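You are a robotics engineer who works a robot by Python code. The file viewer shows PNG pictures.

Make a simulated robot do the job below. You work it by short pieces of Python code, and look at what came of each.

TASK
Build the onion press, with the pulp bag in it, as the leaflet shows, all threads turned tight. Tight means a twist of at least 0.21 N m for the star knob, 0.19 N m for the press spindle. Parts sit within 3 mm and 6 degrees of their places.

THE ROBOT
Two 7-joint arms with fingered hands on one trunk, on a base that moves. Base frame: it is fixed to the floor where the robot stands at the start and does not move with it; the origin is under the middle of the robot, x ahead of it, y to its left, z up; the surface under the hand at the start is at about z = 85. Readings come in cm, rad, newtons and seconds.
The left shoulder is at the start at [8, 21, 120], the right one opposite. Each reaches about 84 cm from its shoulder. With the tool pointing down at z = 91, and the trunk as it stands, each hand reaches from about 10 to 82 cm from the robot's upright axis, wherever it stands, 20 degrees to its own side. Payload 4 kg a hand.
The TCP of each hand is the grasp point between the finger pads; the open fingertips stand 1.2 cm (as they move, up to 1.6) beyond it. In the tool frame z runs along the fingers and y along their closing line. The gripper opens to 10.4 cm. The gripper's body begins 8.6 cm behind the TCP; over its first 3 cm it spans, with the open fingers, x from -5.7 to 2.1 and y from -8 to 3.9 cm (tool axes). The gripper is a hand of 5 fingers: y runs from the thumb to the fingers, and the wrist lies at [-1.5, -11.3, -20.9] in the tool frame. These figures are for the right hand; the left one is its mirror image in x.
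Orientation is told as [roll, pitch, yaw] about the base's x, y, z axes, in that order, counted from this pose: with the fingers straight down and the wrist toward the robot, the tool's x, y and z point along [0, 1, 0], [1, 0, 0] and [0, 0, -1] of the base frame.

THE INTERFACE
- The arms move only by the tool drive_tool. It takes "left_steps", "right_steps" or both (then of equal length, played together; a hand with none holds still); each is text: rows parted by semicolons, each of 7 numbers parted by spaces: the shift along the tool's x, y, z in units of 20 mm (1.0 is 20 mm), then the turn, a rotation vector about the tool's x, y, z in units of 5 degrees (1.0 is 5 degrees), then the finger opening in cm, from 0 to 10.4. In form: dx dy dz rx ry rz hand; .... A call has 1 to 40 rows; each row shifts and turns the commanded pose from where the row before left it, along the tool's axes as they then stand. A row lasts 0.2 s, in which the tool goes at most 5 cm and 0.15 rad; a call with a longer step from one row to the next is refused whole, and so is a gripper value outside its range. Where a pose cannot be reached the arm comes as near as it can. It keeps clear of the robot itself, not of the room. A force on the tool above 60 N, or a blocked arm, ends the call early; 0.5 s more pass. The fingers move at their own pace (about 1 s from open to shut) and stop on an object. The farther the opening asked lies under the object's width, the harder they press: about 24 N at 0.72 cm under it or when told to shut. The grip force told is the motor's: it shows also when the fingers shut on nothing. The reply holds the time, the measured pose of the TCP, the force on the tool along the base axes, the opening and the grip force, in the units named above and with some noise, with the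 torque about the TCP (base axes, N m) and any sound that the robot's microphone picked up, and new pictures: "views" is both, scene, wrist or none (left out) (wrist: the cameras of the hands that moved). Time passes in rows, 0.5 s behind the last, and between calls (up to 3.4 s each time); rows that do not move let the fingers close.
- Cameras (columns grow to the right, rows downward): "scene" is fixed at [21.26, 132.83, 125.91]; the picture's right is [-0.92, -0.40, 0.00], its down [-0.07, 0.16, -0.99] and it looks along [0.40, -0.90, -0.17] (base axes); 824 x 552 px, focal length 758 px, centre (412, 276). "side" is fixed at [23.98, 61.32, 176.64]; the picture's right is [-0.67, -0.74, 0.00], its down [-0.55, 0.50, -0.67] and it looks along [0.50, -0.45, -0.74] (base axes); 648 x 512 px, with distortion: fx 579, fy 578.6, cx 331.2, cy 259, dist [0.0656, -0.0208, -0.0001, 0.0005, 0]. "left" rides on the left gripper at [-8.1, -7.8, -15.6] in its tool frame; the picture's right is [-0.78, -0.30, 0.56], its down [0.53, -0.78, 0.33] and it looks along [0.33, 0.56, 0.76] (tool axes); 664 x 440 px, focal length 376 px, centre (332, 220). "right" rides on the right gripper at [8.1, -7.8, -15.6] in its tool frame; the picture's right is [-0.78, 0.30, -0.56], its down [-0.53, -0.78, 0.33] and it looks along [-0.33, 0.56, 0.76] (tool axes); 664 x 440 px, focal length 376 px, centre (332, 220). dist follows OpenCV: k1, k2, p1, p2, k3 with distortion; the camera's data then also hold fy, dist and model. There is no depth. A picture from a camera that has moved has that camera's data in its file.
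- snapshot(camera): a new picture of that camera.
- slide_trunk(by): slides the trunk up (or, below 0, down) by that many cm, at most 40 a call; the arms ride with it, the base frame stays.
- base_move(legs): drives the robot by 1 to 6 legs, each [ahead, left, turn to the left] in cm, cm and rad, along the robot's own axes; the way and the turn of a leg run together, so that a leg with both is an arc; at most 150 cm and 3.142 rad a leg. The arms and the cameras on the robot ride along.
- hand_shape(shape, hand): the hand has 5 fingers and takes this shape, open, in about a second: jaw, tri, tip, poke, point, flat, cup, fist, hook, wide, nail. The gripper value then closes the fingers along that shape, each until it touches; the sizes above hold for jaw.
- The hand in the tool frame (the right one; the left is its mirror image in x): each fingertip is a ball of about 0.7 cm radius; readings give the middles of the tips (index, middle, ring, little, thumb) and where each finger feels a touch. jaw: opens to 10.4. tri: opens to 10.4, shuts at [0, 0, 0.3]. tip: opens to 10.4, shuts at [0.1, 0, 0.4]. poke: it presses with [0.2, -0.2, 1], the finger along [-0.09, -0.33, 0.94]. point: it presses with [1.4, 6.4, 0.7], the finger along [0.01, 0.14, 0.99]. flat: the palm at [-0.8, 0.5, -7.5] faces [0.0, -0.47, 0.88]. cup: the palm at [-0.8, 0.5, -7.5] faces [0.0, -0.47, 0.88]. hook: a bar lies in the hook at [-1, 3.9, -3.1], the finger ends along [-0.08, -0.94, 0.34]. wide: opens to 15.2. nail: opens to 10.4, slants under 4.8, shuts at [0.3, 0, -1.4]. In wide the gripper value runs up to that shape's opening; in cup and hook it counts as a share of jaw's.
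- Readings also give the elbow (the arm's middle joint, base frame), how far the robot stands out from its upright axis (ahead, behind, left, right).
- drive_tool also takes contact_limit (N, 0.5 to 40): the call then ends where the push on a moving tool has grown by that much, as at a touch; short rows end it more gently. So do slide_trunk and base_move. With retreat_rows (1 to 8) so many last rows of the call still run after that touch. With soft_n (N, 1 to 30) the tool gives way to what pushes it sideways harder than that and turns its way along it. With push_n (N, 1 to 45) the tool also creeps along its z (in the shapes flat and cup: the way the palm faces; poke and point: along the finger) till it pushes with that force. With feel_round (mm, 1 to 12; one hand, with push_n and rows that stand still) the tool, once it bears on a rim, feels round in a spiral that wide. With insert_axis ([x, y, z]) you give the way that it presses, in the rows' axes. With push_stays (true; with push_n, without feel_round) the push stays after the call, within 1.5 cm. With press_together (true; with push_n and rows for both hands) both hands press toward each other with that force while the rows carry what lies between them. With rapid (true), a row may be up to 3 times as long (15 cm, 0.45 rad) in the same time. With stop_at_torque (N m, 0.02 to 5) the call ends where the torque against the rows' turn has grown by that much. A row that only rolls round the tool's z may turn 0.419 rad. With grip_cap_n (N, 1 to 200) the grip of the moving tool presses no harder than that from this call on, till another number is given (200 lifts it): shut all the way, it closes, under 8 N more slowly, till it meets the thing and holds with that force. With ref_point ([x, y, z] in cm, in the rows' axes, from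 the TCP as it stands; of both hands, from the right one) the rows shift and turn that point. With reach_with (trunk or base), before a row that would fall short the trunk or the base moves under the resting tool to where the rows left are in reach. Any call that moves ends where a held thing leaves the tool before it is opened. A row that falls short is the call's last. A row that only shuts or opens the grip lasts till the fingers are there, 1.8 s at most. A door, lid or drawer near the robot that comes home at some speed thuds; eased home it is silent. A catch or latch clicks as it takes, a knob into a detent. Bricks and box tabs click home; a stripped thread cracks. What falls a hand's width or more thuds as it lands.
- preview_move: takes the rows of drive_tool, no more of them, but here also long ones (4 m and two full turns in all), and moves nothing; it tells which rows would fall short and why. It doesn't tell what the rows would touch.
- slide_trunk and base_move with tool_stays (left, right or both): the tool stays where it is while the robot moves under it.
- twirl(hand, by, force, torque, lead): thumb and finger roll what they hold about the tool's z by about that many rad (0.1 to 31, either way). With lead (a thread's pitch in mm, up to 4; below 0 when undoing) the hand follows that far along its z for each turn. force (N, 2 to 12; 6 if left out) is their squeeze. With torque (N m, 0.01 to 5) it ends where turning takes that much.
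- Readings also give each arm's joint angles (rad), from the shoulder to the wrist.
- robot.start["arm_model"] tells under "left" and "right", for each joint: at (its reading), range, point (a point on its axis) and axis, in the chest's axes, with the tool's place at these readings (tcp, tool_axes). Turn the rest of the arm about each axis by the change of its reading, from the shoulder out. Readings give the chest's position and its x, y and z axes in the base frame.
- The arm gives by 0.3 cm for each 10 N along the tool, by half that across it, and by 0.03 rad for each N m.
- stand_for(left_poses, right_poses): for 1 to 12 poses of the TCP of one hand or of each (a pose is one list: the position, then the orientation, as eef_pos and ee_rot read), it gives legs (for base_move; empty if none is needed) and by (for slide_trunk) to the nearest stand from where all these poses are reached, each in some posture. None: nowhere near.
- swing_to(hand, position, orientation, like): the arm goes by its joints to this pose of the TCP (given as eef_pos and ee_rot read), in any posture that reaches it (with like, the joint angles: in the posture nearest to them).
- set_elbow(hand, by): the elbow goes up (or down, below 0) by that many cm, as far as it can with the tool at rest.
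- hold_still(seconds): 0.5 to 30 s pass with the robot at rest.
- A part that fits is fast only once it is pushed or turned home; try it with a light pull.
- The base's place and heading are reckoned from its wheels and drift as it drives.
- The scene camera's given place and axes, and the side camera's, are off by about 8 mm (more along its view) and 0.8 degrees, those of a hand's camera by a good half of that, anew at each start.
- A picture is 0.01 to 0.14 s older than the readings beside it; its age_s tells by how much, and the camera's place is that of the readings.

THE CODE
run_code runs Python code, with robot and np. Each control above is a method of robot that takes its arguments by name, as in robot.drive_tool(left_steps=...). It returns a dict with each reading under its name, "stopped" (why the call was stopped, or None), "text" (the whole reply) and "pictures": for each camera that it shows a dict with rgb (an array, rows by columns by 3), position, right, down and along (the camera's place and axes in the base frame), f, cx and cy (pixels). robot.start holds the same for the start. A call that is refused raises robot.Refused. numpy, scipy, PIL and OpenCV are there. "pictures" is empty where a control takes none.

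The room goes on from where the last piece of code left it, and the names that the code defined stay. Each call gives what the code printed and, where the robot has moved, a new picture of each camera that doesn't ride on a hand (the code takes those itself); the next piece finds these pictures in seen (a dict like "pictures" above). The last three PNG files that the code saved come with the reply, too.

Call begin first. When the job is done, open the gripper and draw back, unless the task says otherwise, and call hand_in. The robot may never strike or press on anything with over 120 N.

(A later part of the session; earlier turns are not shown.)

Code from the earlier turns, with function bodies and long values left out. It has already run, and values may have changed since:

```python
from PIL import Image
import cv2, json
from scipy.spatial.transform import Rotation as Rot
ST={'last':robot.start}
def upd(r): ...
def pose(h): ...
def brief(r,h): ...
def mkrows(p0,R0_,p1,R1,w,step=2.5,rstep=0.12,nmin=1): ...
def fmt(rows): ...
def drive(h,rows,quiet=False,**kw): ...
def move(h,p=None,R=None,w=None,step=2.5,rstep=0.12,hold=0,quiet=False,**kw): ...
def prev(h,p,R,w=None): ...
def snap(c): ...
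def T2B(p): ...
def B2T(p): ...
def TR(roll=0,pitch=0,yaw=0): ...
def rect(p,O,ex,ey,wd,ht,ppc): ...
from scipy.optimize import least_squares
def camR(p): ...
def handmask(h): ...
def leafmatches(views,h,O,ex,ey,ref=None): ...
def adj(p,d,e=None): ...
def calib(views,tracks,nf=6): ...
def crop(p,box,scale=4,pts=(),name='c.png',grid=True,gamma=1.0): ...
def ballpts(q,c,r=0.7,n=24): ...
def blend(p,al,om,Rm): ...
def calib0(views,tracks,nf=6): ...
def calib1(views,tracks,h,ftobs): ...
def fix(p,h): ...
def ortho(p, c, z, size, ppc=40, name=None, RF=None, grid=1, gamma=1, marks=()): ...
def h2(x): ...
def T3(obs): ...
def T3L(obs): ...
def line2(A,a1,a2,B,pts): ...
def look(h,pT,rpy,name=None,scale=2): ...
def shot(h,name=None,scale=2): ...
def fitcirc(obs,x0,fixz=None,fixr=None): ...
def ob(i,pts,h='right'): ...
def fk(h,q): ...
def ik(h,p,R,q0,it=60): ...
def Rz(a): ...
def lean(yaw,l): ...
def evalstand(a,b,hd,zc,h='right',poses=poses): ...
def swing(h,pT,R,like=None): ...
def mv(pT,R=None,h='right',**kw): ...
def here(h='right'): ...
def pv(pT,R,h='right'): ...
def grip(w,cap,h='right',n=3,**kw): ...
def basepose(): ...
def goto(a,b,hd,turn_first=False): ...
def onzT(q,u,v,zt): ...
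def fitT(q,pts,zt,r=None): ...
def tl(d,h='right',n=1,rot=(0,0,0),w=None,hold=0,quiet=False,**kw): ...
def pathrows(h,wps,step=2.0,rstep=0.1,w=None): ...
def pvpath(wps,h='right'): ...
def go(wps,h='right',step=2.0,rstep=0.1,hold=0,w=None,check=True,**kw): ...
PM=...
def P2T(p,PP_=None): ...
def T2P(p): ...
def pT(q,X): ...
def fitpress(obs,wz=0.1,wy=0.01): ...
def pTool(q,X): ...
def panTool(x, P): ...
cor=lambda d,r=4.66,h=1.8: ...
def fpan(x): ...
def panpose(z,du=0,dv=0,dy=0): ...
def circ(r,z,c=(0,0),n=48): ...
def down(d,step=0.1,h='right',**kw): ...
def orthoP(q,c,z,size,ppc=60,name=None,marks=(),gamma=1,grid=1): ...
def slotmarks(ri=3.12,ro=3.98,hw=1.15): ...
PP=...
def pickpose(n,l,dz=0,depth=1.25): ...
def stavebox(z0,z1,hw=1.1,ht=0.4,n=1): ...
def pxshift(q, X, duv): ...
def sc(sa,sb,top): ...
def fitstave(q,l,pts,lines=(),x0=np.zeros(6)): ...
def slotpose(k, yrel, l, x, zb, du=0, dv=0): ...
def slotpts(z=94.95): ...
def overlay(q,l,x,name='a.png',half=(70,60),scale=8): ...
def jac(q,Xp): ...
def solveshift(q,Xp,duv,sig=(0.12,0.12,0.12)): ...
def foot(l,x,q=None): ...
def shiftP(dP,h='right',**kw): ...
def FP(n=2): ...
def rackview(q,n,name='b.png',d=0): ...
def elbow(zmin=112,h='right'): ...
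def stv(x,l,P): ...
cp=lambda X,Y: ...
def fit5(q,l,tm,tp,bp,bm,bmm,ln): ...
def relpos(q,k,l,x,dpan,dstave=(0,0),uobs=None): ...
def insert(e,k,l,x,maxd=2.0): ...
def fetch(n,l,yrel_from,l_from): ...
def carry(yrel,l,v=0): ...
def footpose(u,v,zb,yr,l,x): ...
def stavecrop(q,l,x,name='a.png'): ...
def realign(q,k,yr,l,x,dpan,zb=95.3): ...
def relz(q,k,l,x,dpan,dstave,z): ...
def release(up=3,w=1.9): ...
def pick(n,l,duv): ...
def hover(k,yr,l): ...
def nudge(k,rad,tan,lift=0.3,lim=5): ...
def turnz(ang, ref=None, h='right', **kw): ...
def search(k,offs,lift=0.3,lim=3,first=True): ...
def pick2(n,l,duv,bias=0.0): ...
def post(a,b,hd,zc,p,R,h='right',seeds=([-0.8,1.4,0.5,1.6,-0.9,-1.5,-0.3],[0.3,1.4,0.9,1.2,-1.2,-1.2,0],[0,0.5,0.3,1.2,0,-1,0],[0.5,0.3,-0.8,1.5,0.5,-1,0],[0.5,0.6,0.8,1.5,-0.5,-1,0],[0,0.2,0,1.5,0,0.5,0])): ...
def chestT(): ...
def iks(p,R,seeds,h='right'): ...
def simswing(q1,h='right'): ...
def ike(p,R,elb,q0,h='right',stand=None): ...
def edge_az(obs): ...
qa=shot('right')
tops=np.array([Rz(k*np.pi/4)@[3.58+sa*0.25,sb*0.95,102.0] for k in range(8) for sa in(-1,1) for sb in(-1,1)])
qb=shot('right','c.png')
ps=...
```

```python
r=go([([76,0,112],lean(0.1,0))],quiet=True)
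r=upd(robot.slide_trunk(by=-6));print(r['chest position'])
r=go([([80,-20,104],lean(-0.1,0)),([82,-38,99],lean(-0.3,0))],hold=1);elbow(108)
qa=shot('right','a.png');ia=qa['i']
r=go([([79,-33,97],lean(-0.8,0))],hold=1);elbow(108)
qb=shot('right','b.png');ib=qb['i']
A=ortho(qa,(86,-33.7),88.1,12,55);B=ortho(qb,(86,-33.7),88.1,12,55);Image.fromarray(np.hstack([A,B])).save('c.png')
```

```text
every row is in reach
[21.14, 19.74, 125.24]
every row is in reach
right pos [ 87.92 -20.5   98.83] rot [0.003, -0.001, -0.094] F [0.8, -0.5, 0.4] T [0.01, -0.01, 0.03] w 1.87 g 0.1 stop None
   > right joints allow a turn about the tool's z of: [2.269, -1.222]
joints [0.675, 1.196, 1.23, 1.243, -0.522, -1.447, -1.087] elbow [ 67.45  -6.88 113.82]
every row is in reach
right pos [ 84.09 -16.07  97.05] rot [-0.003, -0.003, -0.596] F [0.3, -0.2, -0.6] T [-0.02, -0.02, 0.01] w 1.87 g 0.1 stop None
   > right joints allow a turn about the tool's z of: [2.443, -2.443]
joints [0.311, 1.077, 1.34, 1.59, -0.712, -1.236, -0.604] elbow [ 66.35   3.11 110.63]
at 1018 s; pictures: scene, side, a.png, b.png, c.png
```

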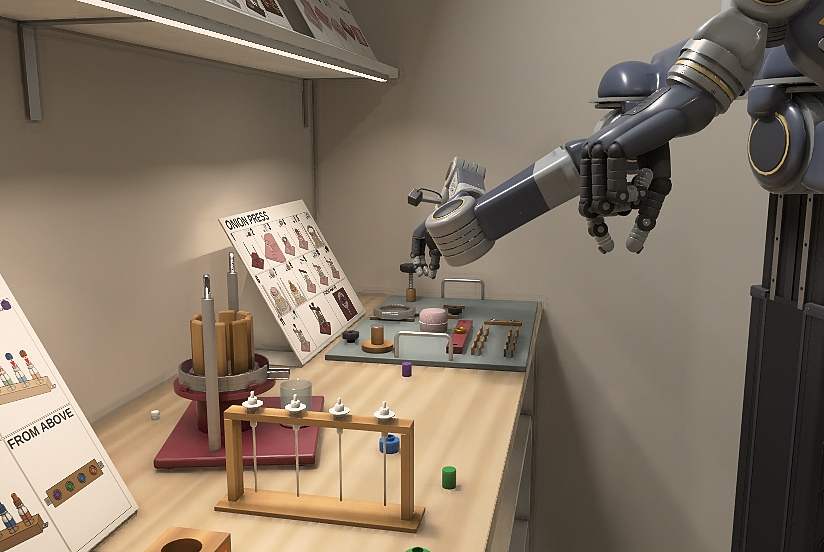

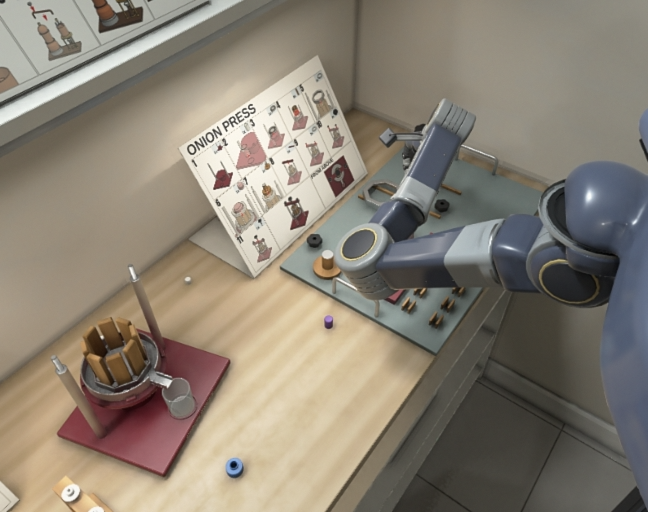

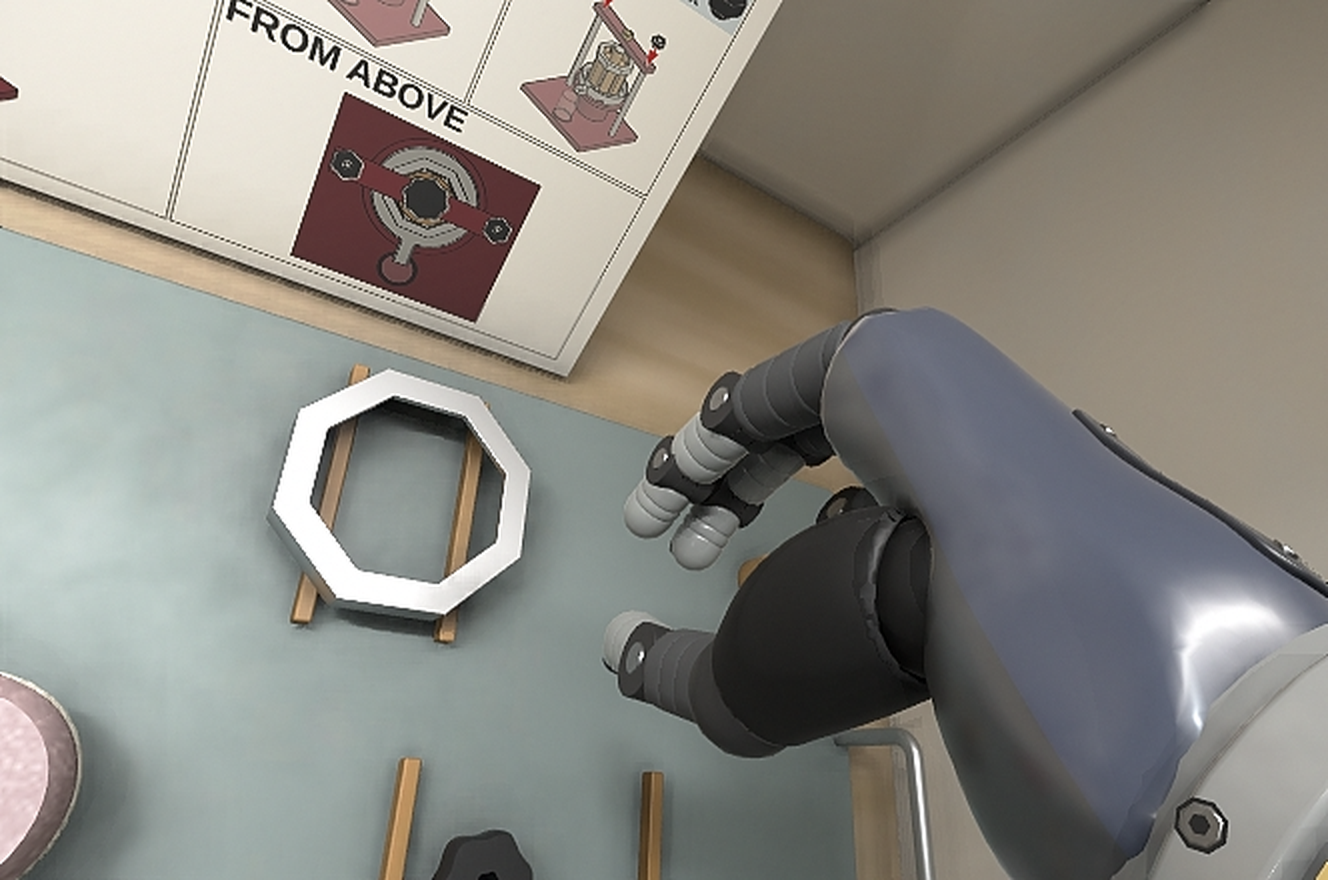

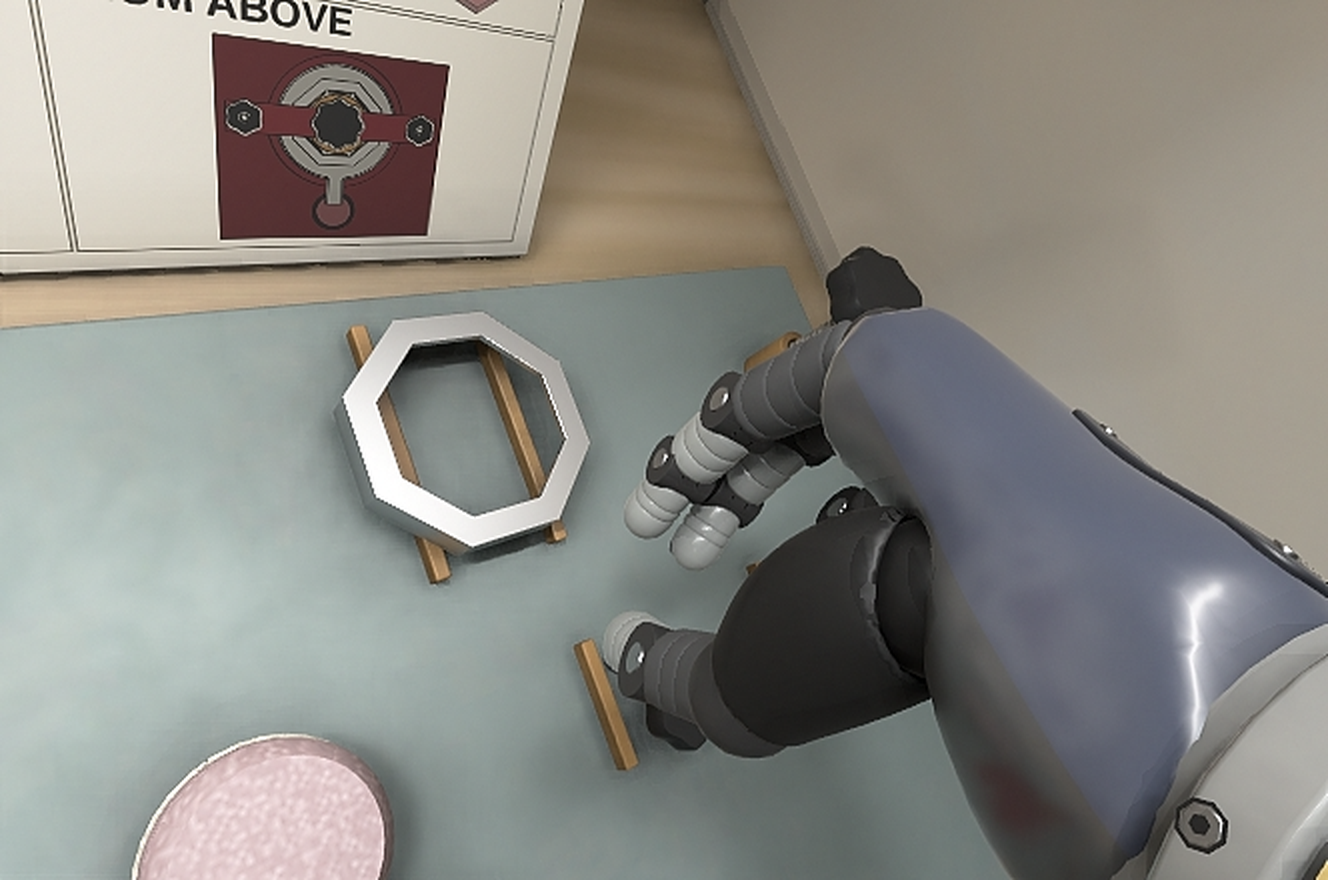

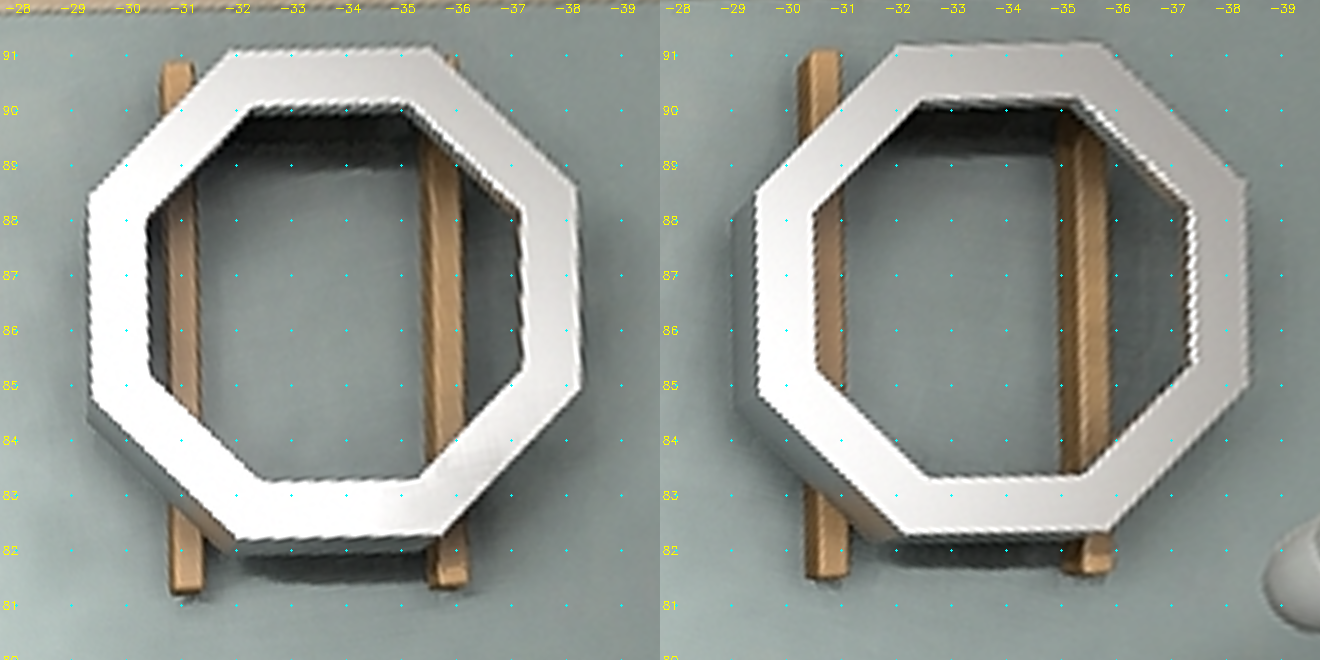

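```python
HC=np.array([86.75,-33.85,87.35]);Rh=lean(0.015,0)
r=go([([85,-33.8,94],Rh)],w=10.4,hold=4,quiet=True);print(r['right_fingertips'],r['right_width'])
ft=np.array(r['right_fingertips']);GT=np.array([((ft[0]+ft[1])/2+ft[4])[0]/2,((ft[0]+ft[1])/2+ft[4])[1]/2,0.3]);print(GT)
r=go([(HC+[0,0,2.5]-Rh@GT,Rh)],step=0.8,hold=1,quiet=True)
def octa(af,z,yaw=0,c=(0,0)): return np.array([Rz(yaw+(k+.5)*np.pi/4)@[af/2/np.cos(np.pi/8),0,0]+[c[0],c[1],z] for k in range(8)])
q=shot('right');crop(q,(180,140,480,440),3.5,np.vstack([pT(q,octa(8.95,88.1,0.015,HC)),pT(q,octa(6.85,88.1,0.015,HC))]),name='a.png')
```

```text
every row is in reach
[[0.9, 5.91, 0.2], [-0.89, 5.9, 0.38], [-2.46, -0.77, -5.52], [-3.64, -0.79, -6.22], [-0.06, -5.85, 0.18]] 9.61
[-0.03  0.03  0.3 ]
every row is in reach
at 1023 s; pictures: scene, side, a.png
```

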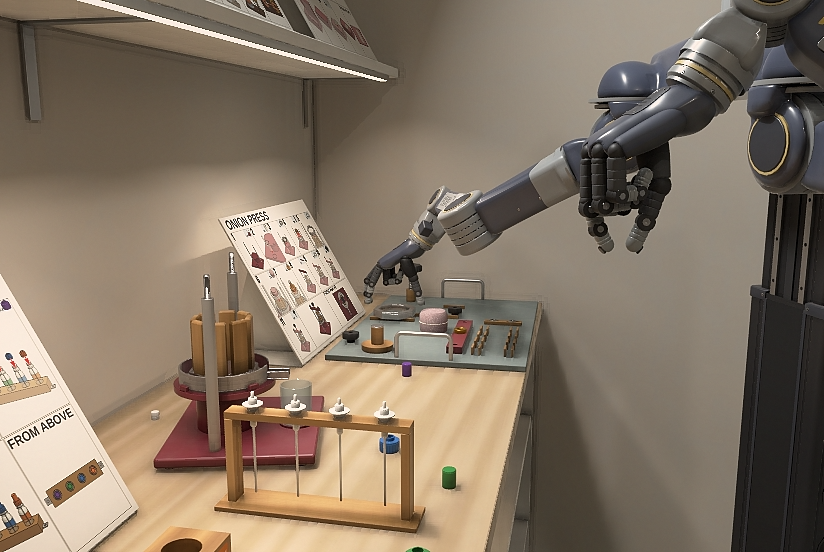

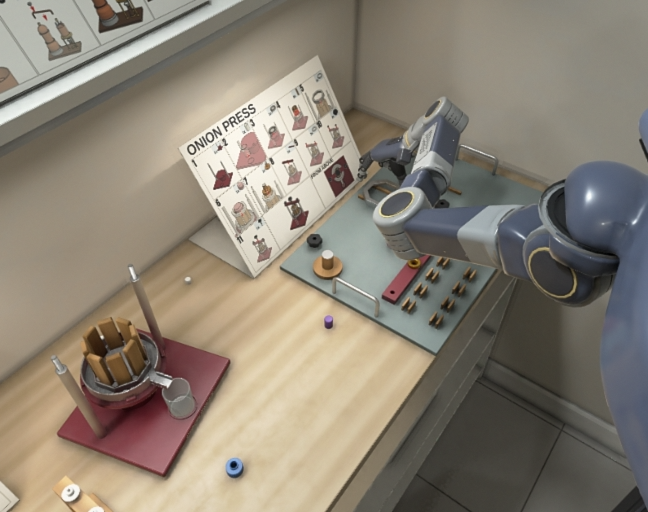

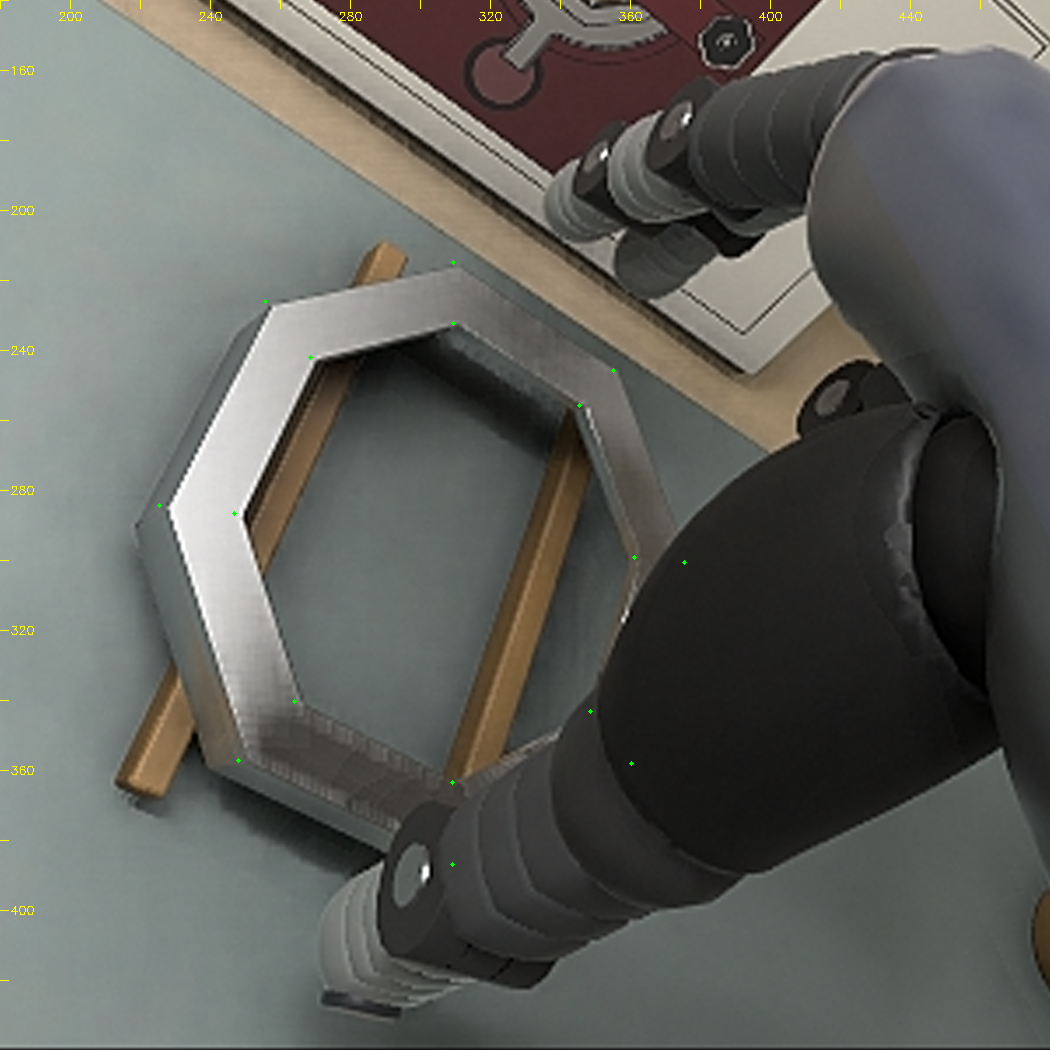

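```python
HC=np.array([86.75,-33.9,87.4])
r=go([(HC-Rh@GT,Rh)],step=0.4,contact_limit=3,hold=1)
assert not r['stopped']
r=grip(0,6,n=4);r=grip(0,12,n=2,quiet=True)
qg=shot('right')
r=down(-3,step=0.6);print(FP(1))
q=shot('right');crop(q,(190,170,430,420),4,name='a.png');crop(qg,(190,170,430,420),4,name='b.png')
```

```text
every row is in reach
right pos [ 91.76 -15.27  87.6 ] rot [-0.001, 0.003, 0.219] F [-0.1, 0.7, 0.4] T [-0.01, 0.0, 0.02] w 9.61 g 0.0 stop None
   > right joints allow a turn about the tool's z of: [2.269, -0.698]
right pos [ 91.68 -15.28  87.73] rot [-0.003, 0.003, 0.219] F [-0.2, 0.0, 1.9] T [0.02, -0.04, 0.0] w 9.06 g 6.5 stop None
   > right_touch: [[0.88, 4.43, -0.14], [-0.9, 4.38, 0.45], -, -, [0.14, -4.2, -0.73]]
   > right joints allow a turn about the tool's z of: [2.269, -0.698]
right pos [ 91.72 -15.26  90.79] rot [-0.003, 0.003, 0.219] F [0.6, 0.0, -0.7] T [-0.01, 0.02, 0.04] w 8.89 g 11.5 stop None
   > right_touch: [[0.93, 4.43, 0.08], [-0.94, 4.37, 0.34], -, -, [0.11, -4.37, -0.67]]
   > right joints allow a turn about the tool's z of: [2.269, -0.873]
[-0.08 -0.2  -0.57]
at 1033 s; pictures: scene, side, a.png, b.png
```

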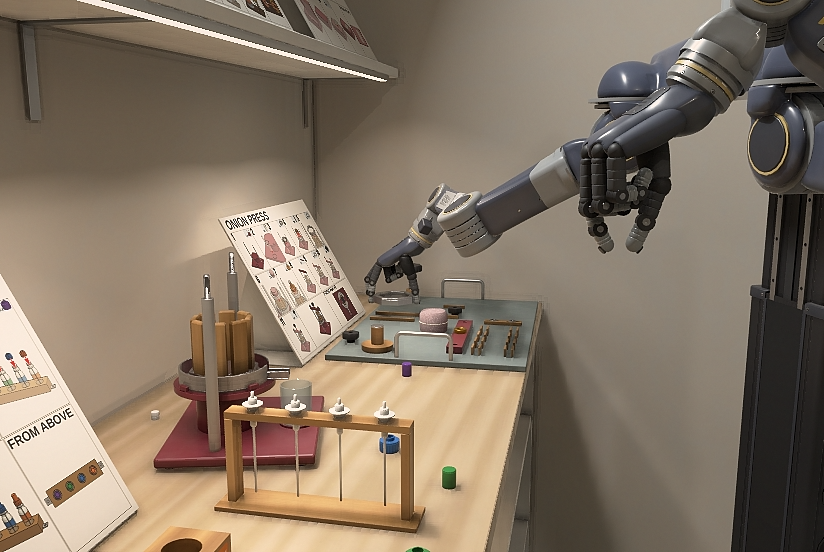

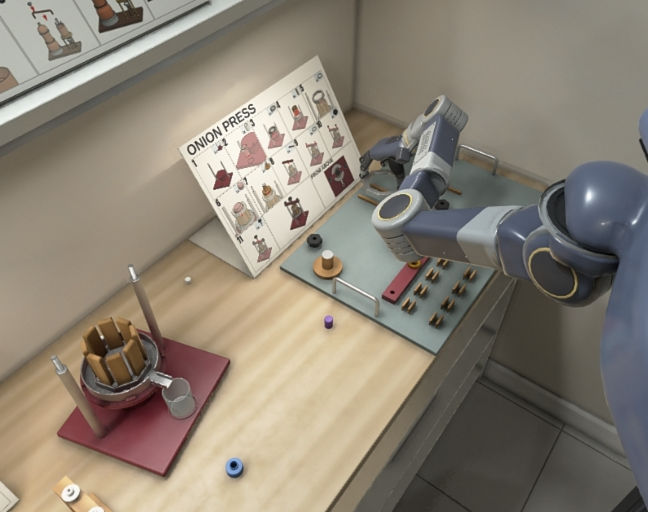

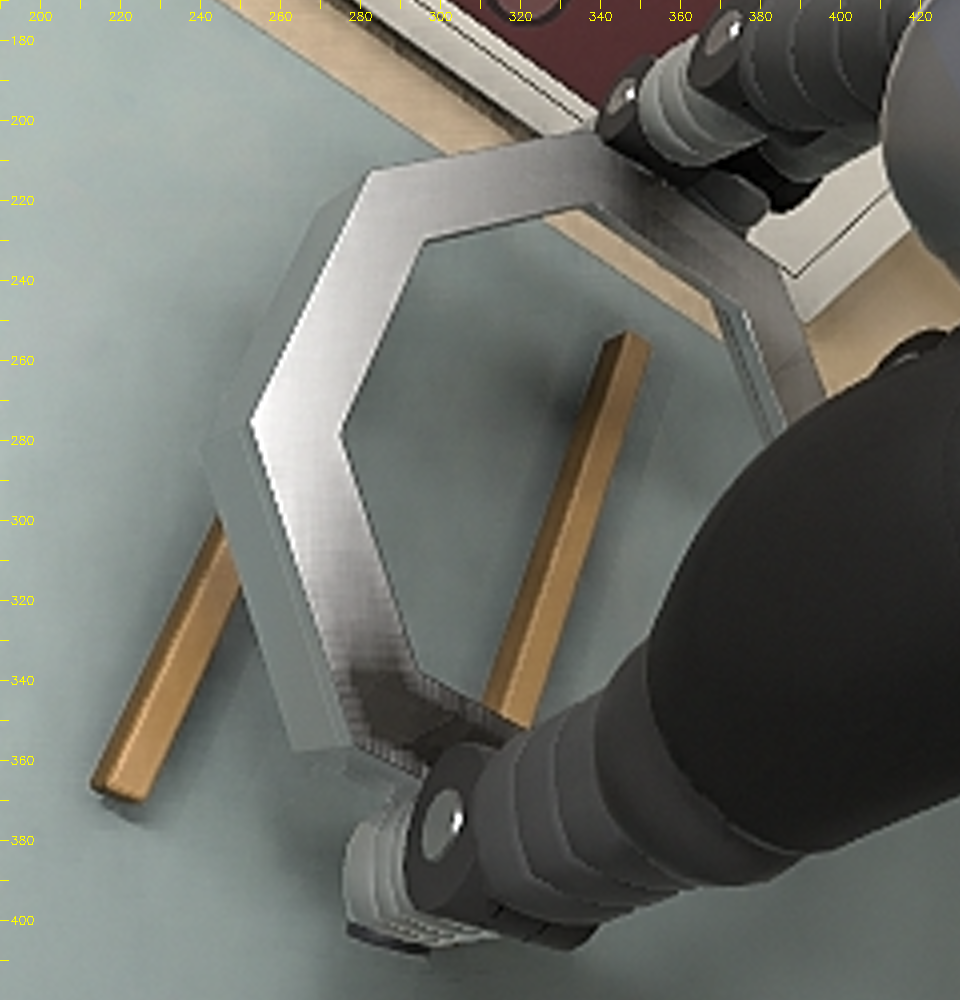

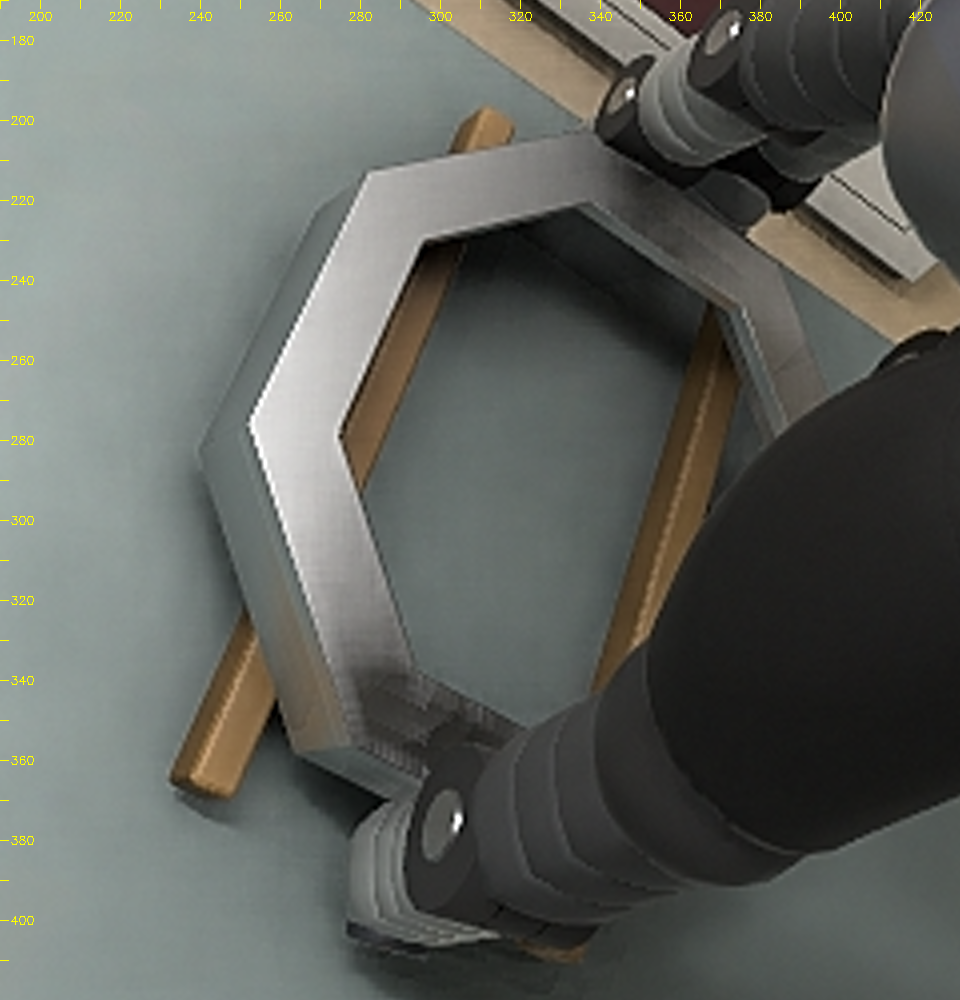

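```python
def hoopm(x,af,z=0):
    # x: centre of top face in tool frame, rotvec ; points in tool frame
    P=octa(af,0);P[:,2]=z
    return (Rot.from_rotvec(x[3:6]).as_matrix()@P.T).T+x[:3]
def fithoop(q,outer,inner,org,sc_,x0=np.array([0,0,-0.4,0,0,0.]),afs=None):
    O=np.array(outer)/sc_+org;I=np.array(inner)/sc_+org
    def f(x):
        a=pTool(q,hoopm(x,8.8));b=pTool(q,hoopm(x,x[6]))
        e=[a[np.argmin(np.linalg.norm(a-u,axis=1))]-u for u in O]+[b[np.argmin(np.linalg.norm(b-u,axis=1))]-u for u in I]
        return np.r_[np.concatenate(e)/0.4,(x[:3]-x0[:3])/0.2,x[3:6]/0.05]
    s=least_squares(f,np.r_[x0[:6],6.75],x_scale=[1,1,1,.1,.1,.1,1]);print(s.x.round(3).tolist(),np.abs(s.fun[:-6]*0.4).max().round(2));return s.x
xh=fithoop(q,[(372,170),(251,425),(356,745),(594,129),(778,264)],[(425,240),(341,432),(418,670),(592,203),(741,308)],(190,170),4)
r=upd(robot.hold_still(seconds=4));print(r['right_touch'])
q=shot('right');crop(q,(190,170,430,420),4,np.vstack([pTool(q,hoopm(xh,8.8)),pTool(q,hoopm(xh,xh[6])),pTool(q,hoopm(xh,8.8,1.3))]),name='a.png')
```

```text
[-0.123, 0.035, -0.687, -0.008, 0.014, -0.003, 6.76] 0.84
[[0.93, 4.36, 0.05], [-0.93, 4.26, 0.37], None, None, [-0.01, -4.43, -0.67]]
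at 1038 s; pictures: scene, side, a.png
```

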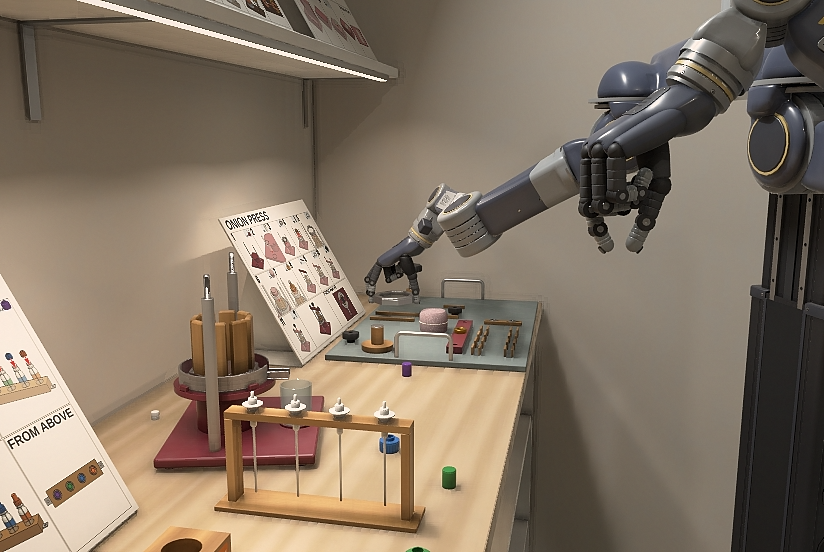

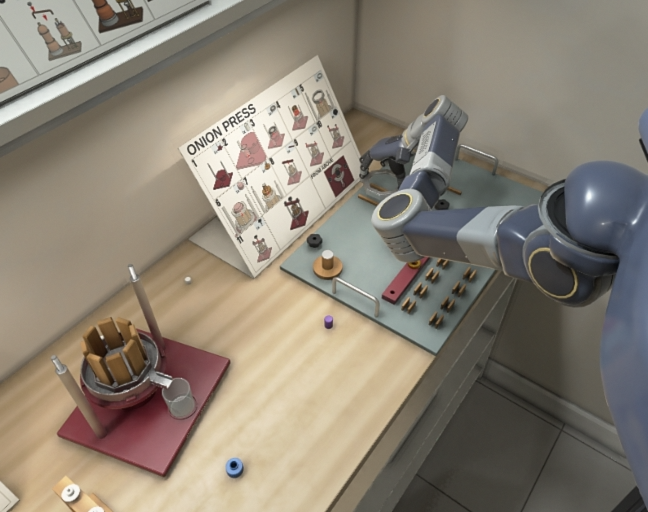

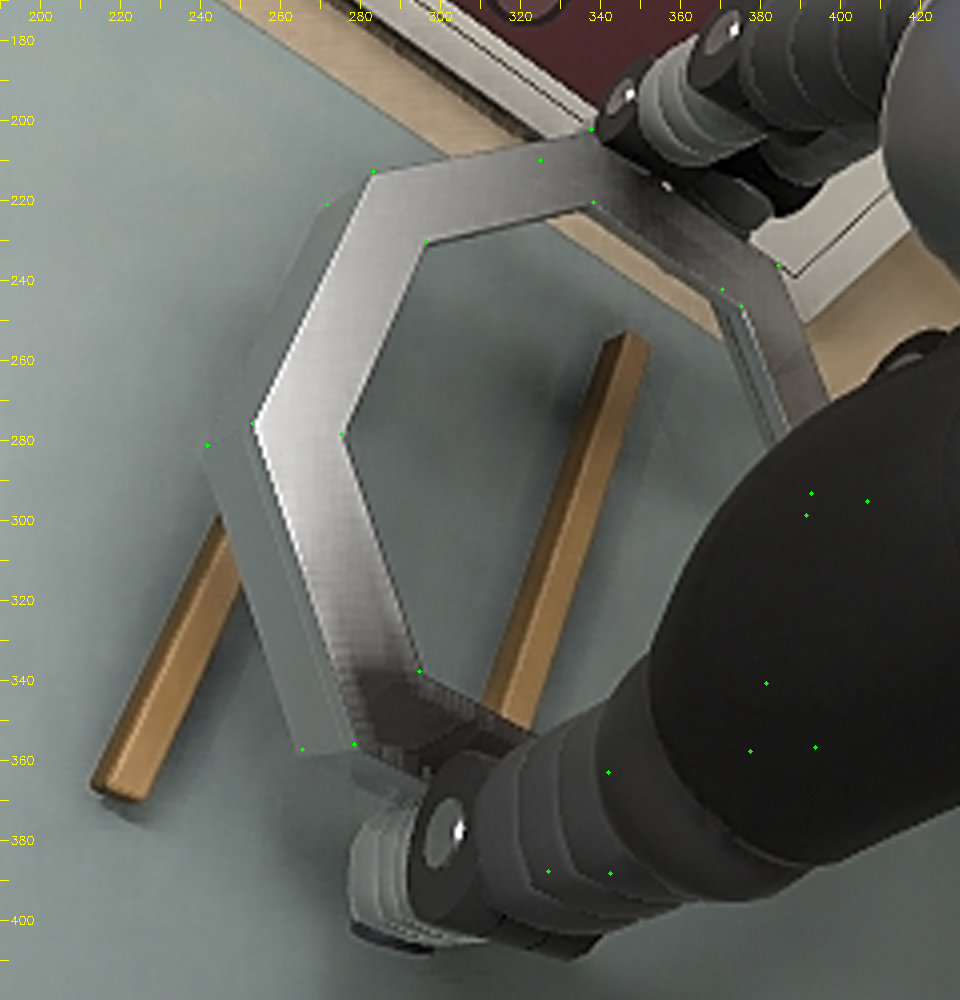

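```python
r=go([([84,-30,97],Rh),([78,-5,103],lean(0.1,0)),([78,15,107],lean(0.2,0)),(P2T([-12,-5,107.5]),lean(PP[2],0))],step=1.5,hold=1);elbow(112)
qa=shot('right');crop(qa,(0,0,664,440),2,pT(qa,P2T(np.array(list(PM.values())))),name='a.png')
r=go([(P2T([-12,1,108]),lean(PP[2]-0.7,0))],step=1.2,hold=1);elbow(112)
qb=shot('right');crop(qb,(0,0,664,440),2,np.vstack([pT(qb,P2T(np.array(list(PM.values())))),pTool(qb,hoopm(xh,8.8))]),name='b.png')
```

```text
every row is in reach
right pos [ 76.44  42.02 107.56] rot [0.001, -0.007, 0.486] F [-1.0, 0.3, -0.1] T [-0.02, -0.01, -0.03] w 8.71 g 11.8 stop None
   > right_touch: [[0.86, 4.28, 0.07], [-0.9, 4.32, 0.42], -, -, [0.01, -4.41, -0.69]]
   > right joints allow a turn about the tool's z of: [1.92, -2.269]
joints [-0.819, 1.155, 0.976, 1.581, -0.86, -1.497, -0.314] elbow [ 47.82  24.63 111.91]
every row is in reach
right pos [ 74.04  47.49 108.15] rot [-0.004, -0.001, -0.214] F [-0.4, -0.2, -0.6] T [-0.07, -0.02, 0.02] w 8.71 g 11.7 stop None
   > right_touch: [[0.99, 4.35, 0.11], [-0.92, 4.3, 0.46], -, -, [0.0, -4.38, -0.65]]
   > right joints allow a turn about the tool's z of: [1.047, -2.967]
joints [-0.894, 1.239, 0.853, 1.197, -1.386, -1.567, 0.695] elbow [ 46.16  25.89 114.13]
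at 1052 s; pictures: scene, side, a.png, b.png
```

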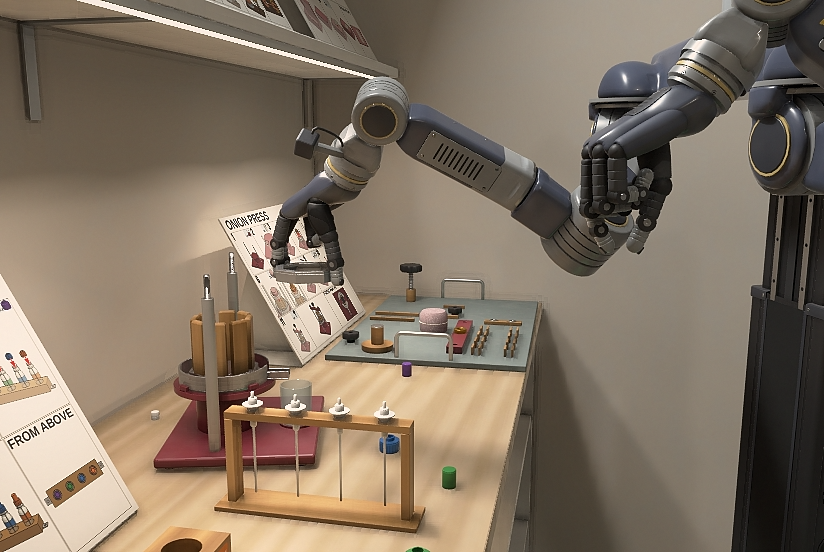

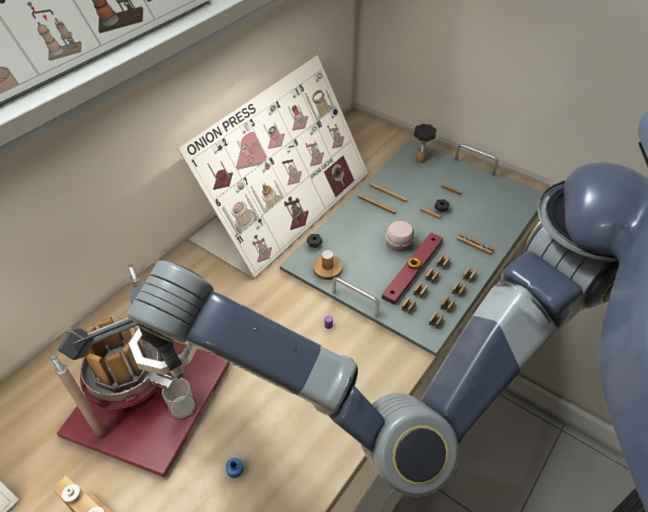

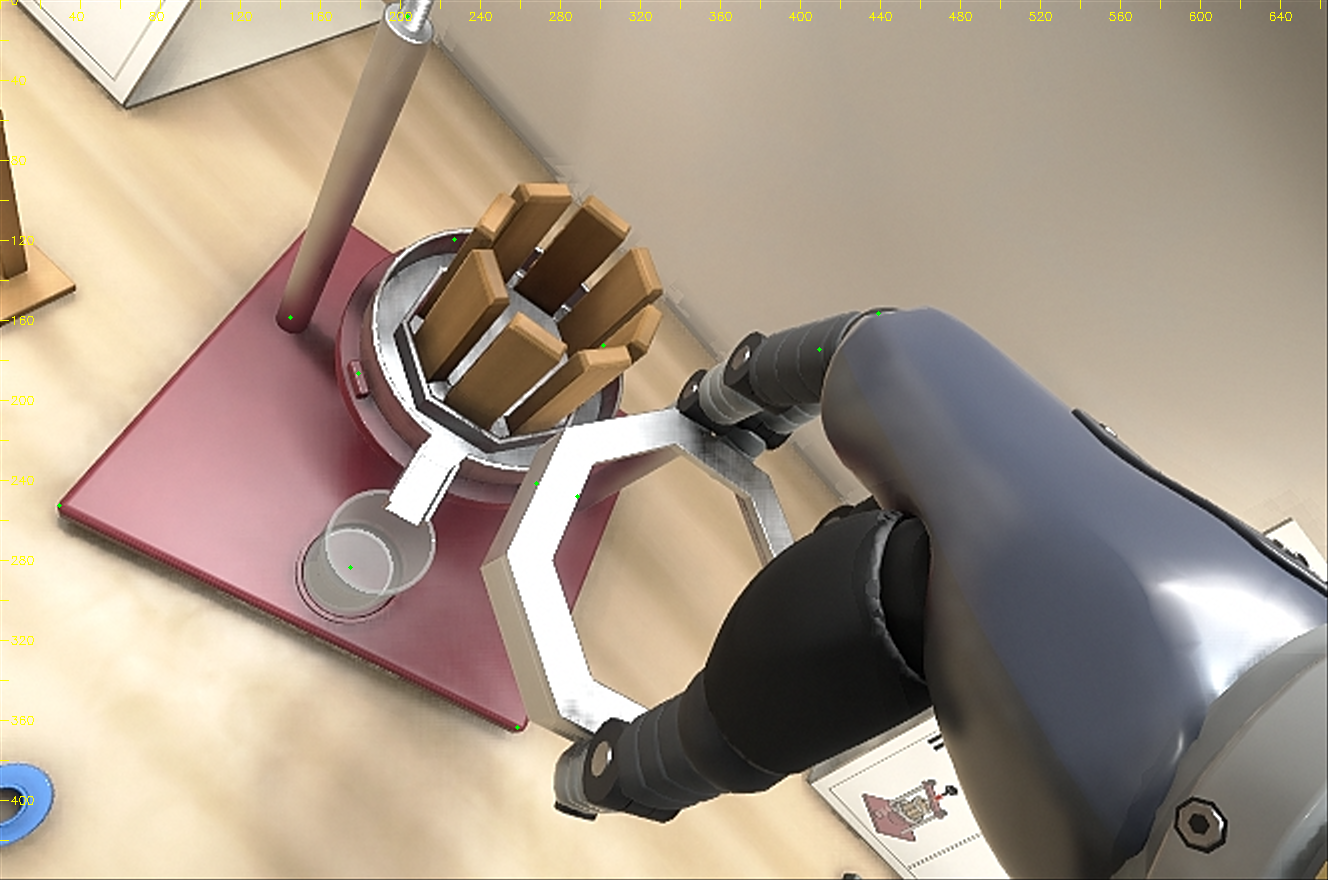

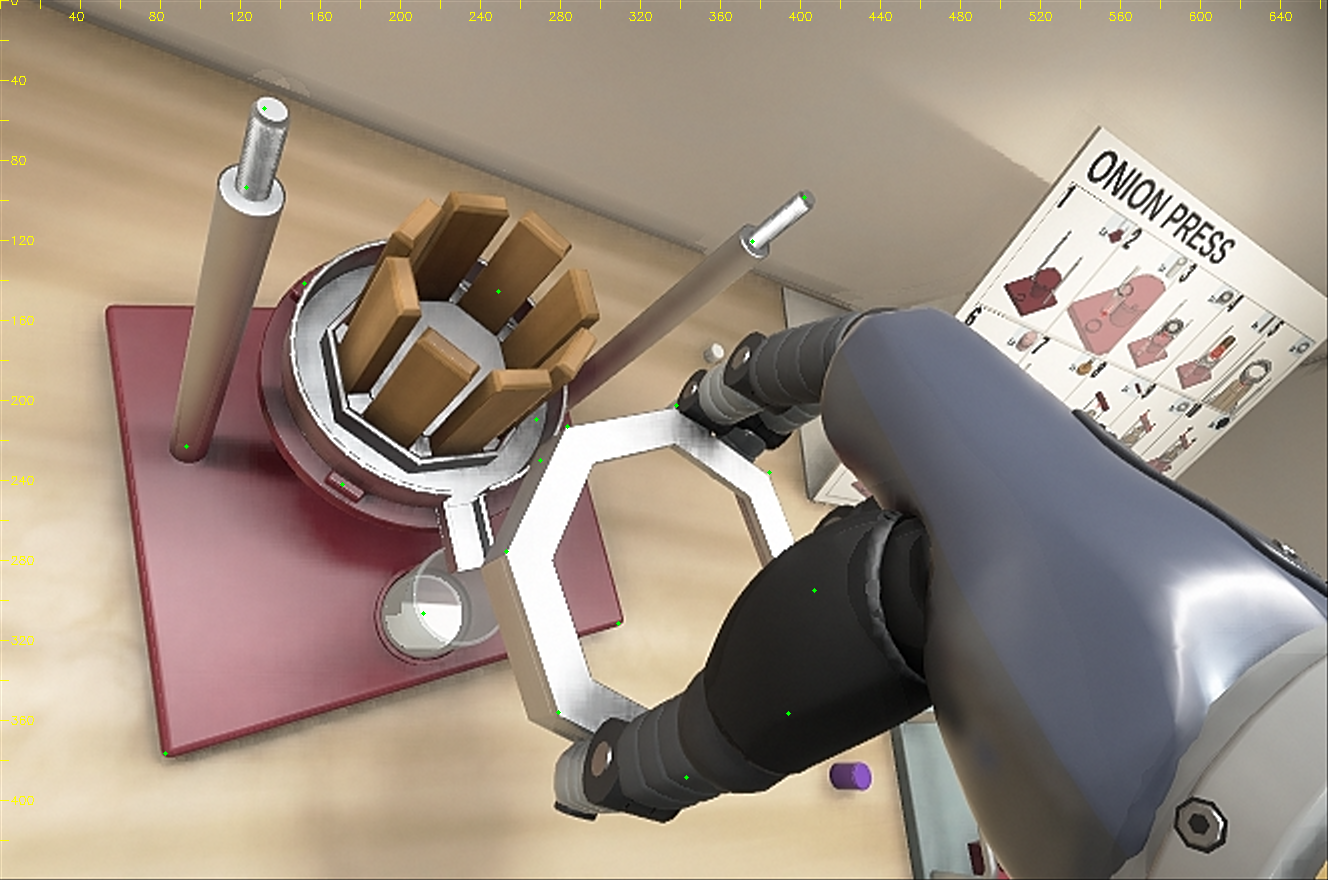

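```python
x=fitpress([(qa,'lugFL',(360,379)),(qa,'shL',(410,21)),(qa,'cFL',(60,510)),(qa,'cFR',(521,730)),(qb,'topL',(272,109)),(qb,'shL',(251,190)),(qb,'topR',(807,198)),(qb,'shR',(755,242)),(qb,'lugFL',(346,487)),(qb,'cFL',(167,756)),(qb,'cFR',(622,624))])
PP[:]=x
def hooppose(ztop,du=0,dv=0):
    R=lean(PP[2],0)@Rot.from_rotvec(xh[3:6]).as_matrix().T
    return P2T([du,dv,ztop])-R@xh[:3],R
r=go([(P2T([-10,0,107]),lean(PP[2],0)),hooppose(106.5),hooppose(104.3)],step=0.8,contact_limit=3,hold=1);elbow(110)
sides=np.array([Rz(k*np.pi/4)@[3.58+sa*0.4,sb*1.1,101.85] for k in range(8) for sa in(-1,1) for sb in(-1,1)])
def hview(q,name='a.png'):
    im=crop(q,(190,180,420,410),5,pT(q,P2T(tops)),name=None)
    for u,v in np.vstack([pTool(q,hoopm(xh,8.8)),pTool(q,hoopm(xh,8.8,1.4)),pTool(q,hoopm(xh,6.76))]): cv2.circle(im,(int(round((u-190)*5)),int(round((v-180)*5))),2,(255,0,0),-1)
    Image.fromarray(im).save(name)
q=shot('right');hview(q)
```

```text
[93.84, 33.516, 0.28, 0.048] [-0.  -1.5 -0.3 -0.9  0.3 -0.9 -0.6 -0.3 -0.5  1.4  0.5  0.2  0.6  0.5  0.3  0.1  0.3 -0.7  1.3 -0.4 -0.7 -0.1]
every row is in reach
right pos [ 84.95  52.22 103.58] rot [-0.015, 0.009, 0.483] F [-0.3, 0.6, -1.1] T [-0.01, -0.02, 0.03] w 8.85 g 12.1 stop None
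   > right_touch: [[0.87, 4.37, 0.03], [-0.88, 4.32, 0.34], -, -, [0.04, -4.43, -0.67]]
   > right joints allow a turn about the tool's z of: [0.873, -1.222]
joints [-0.559, 1.29, 0.939, 0.869, -0.939, -1.189, -0.01] elbow [ 55.44  22.98 115.85]
at 1059 s; pictures: scene, side, a.png
```

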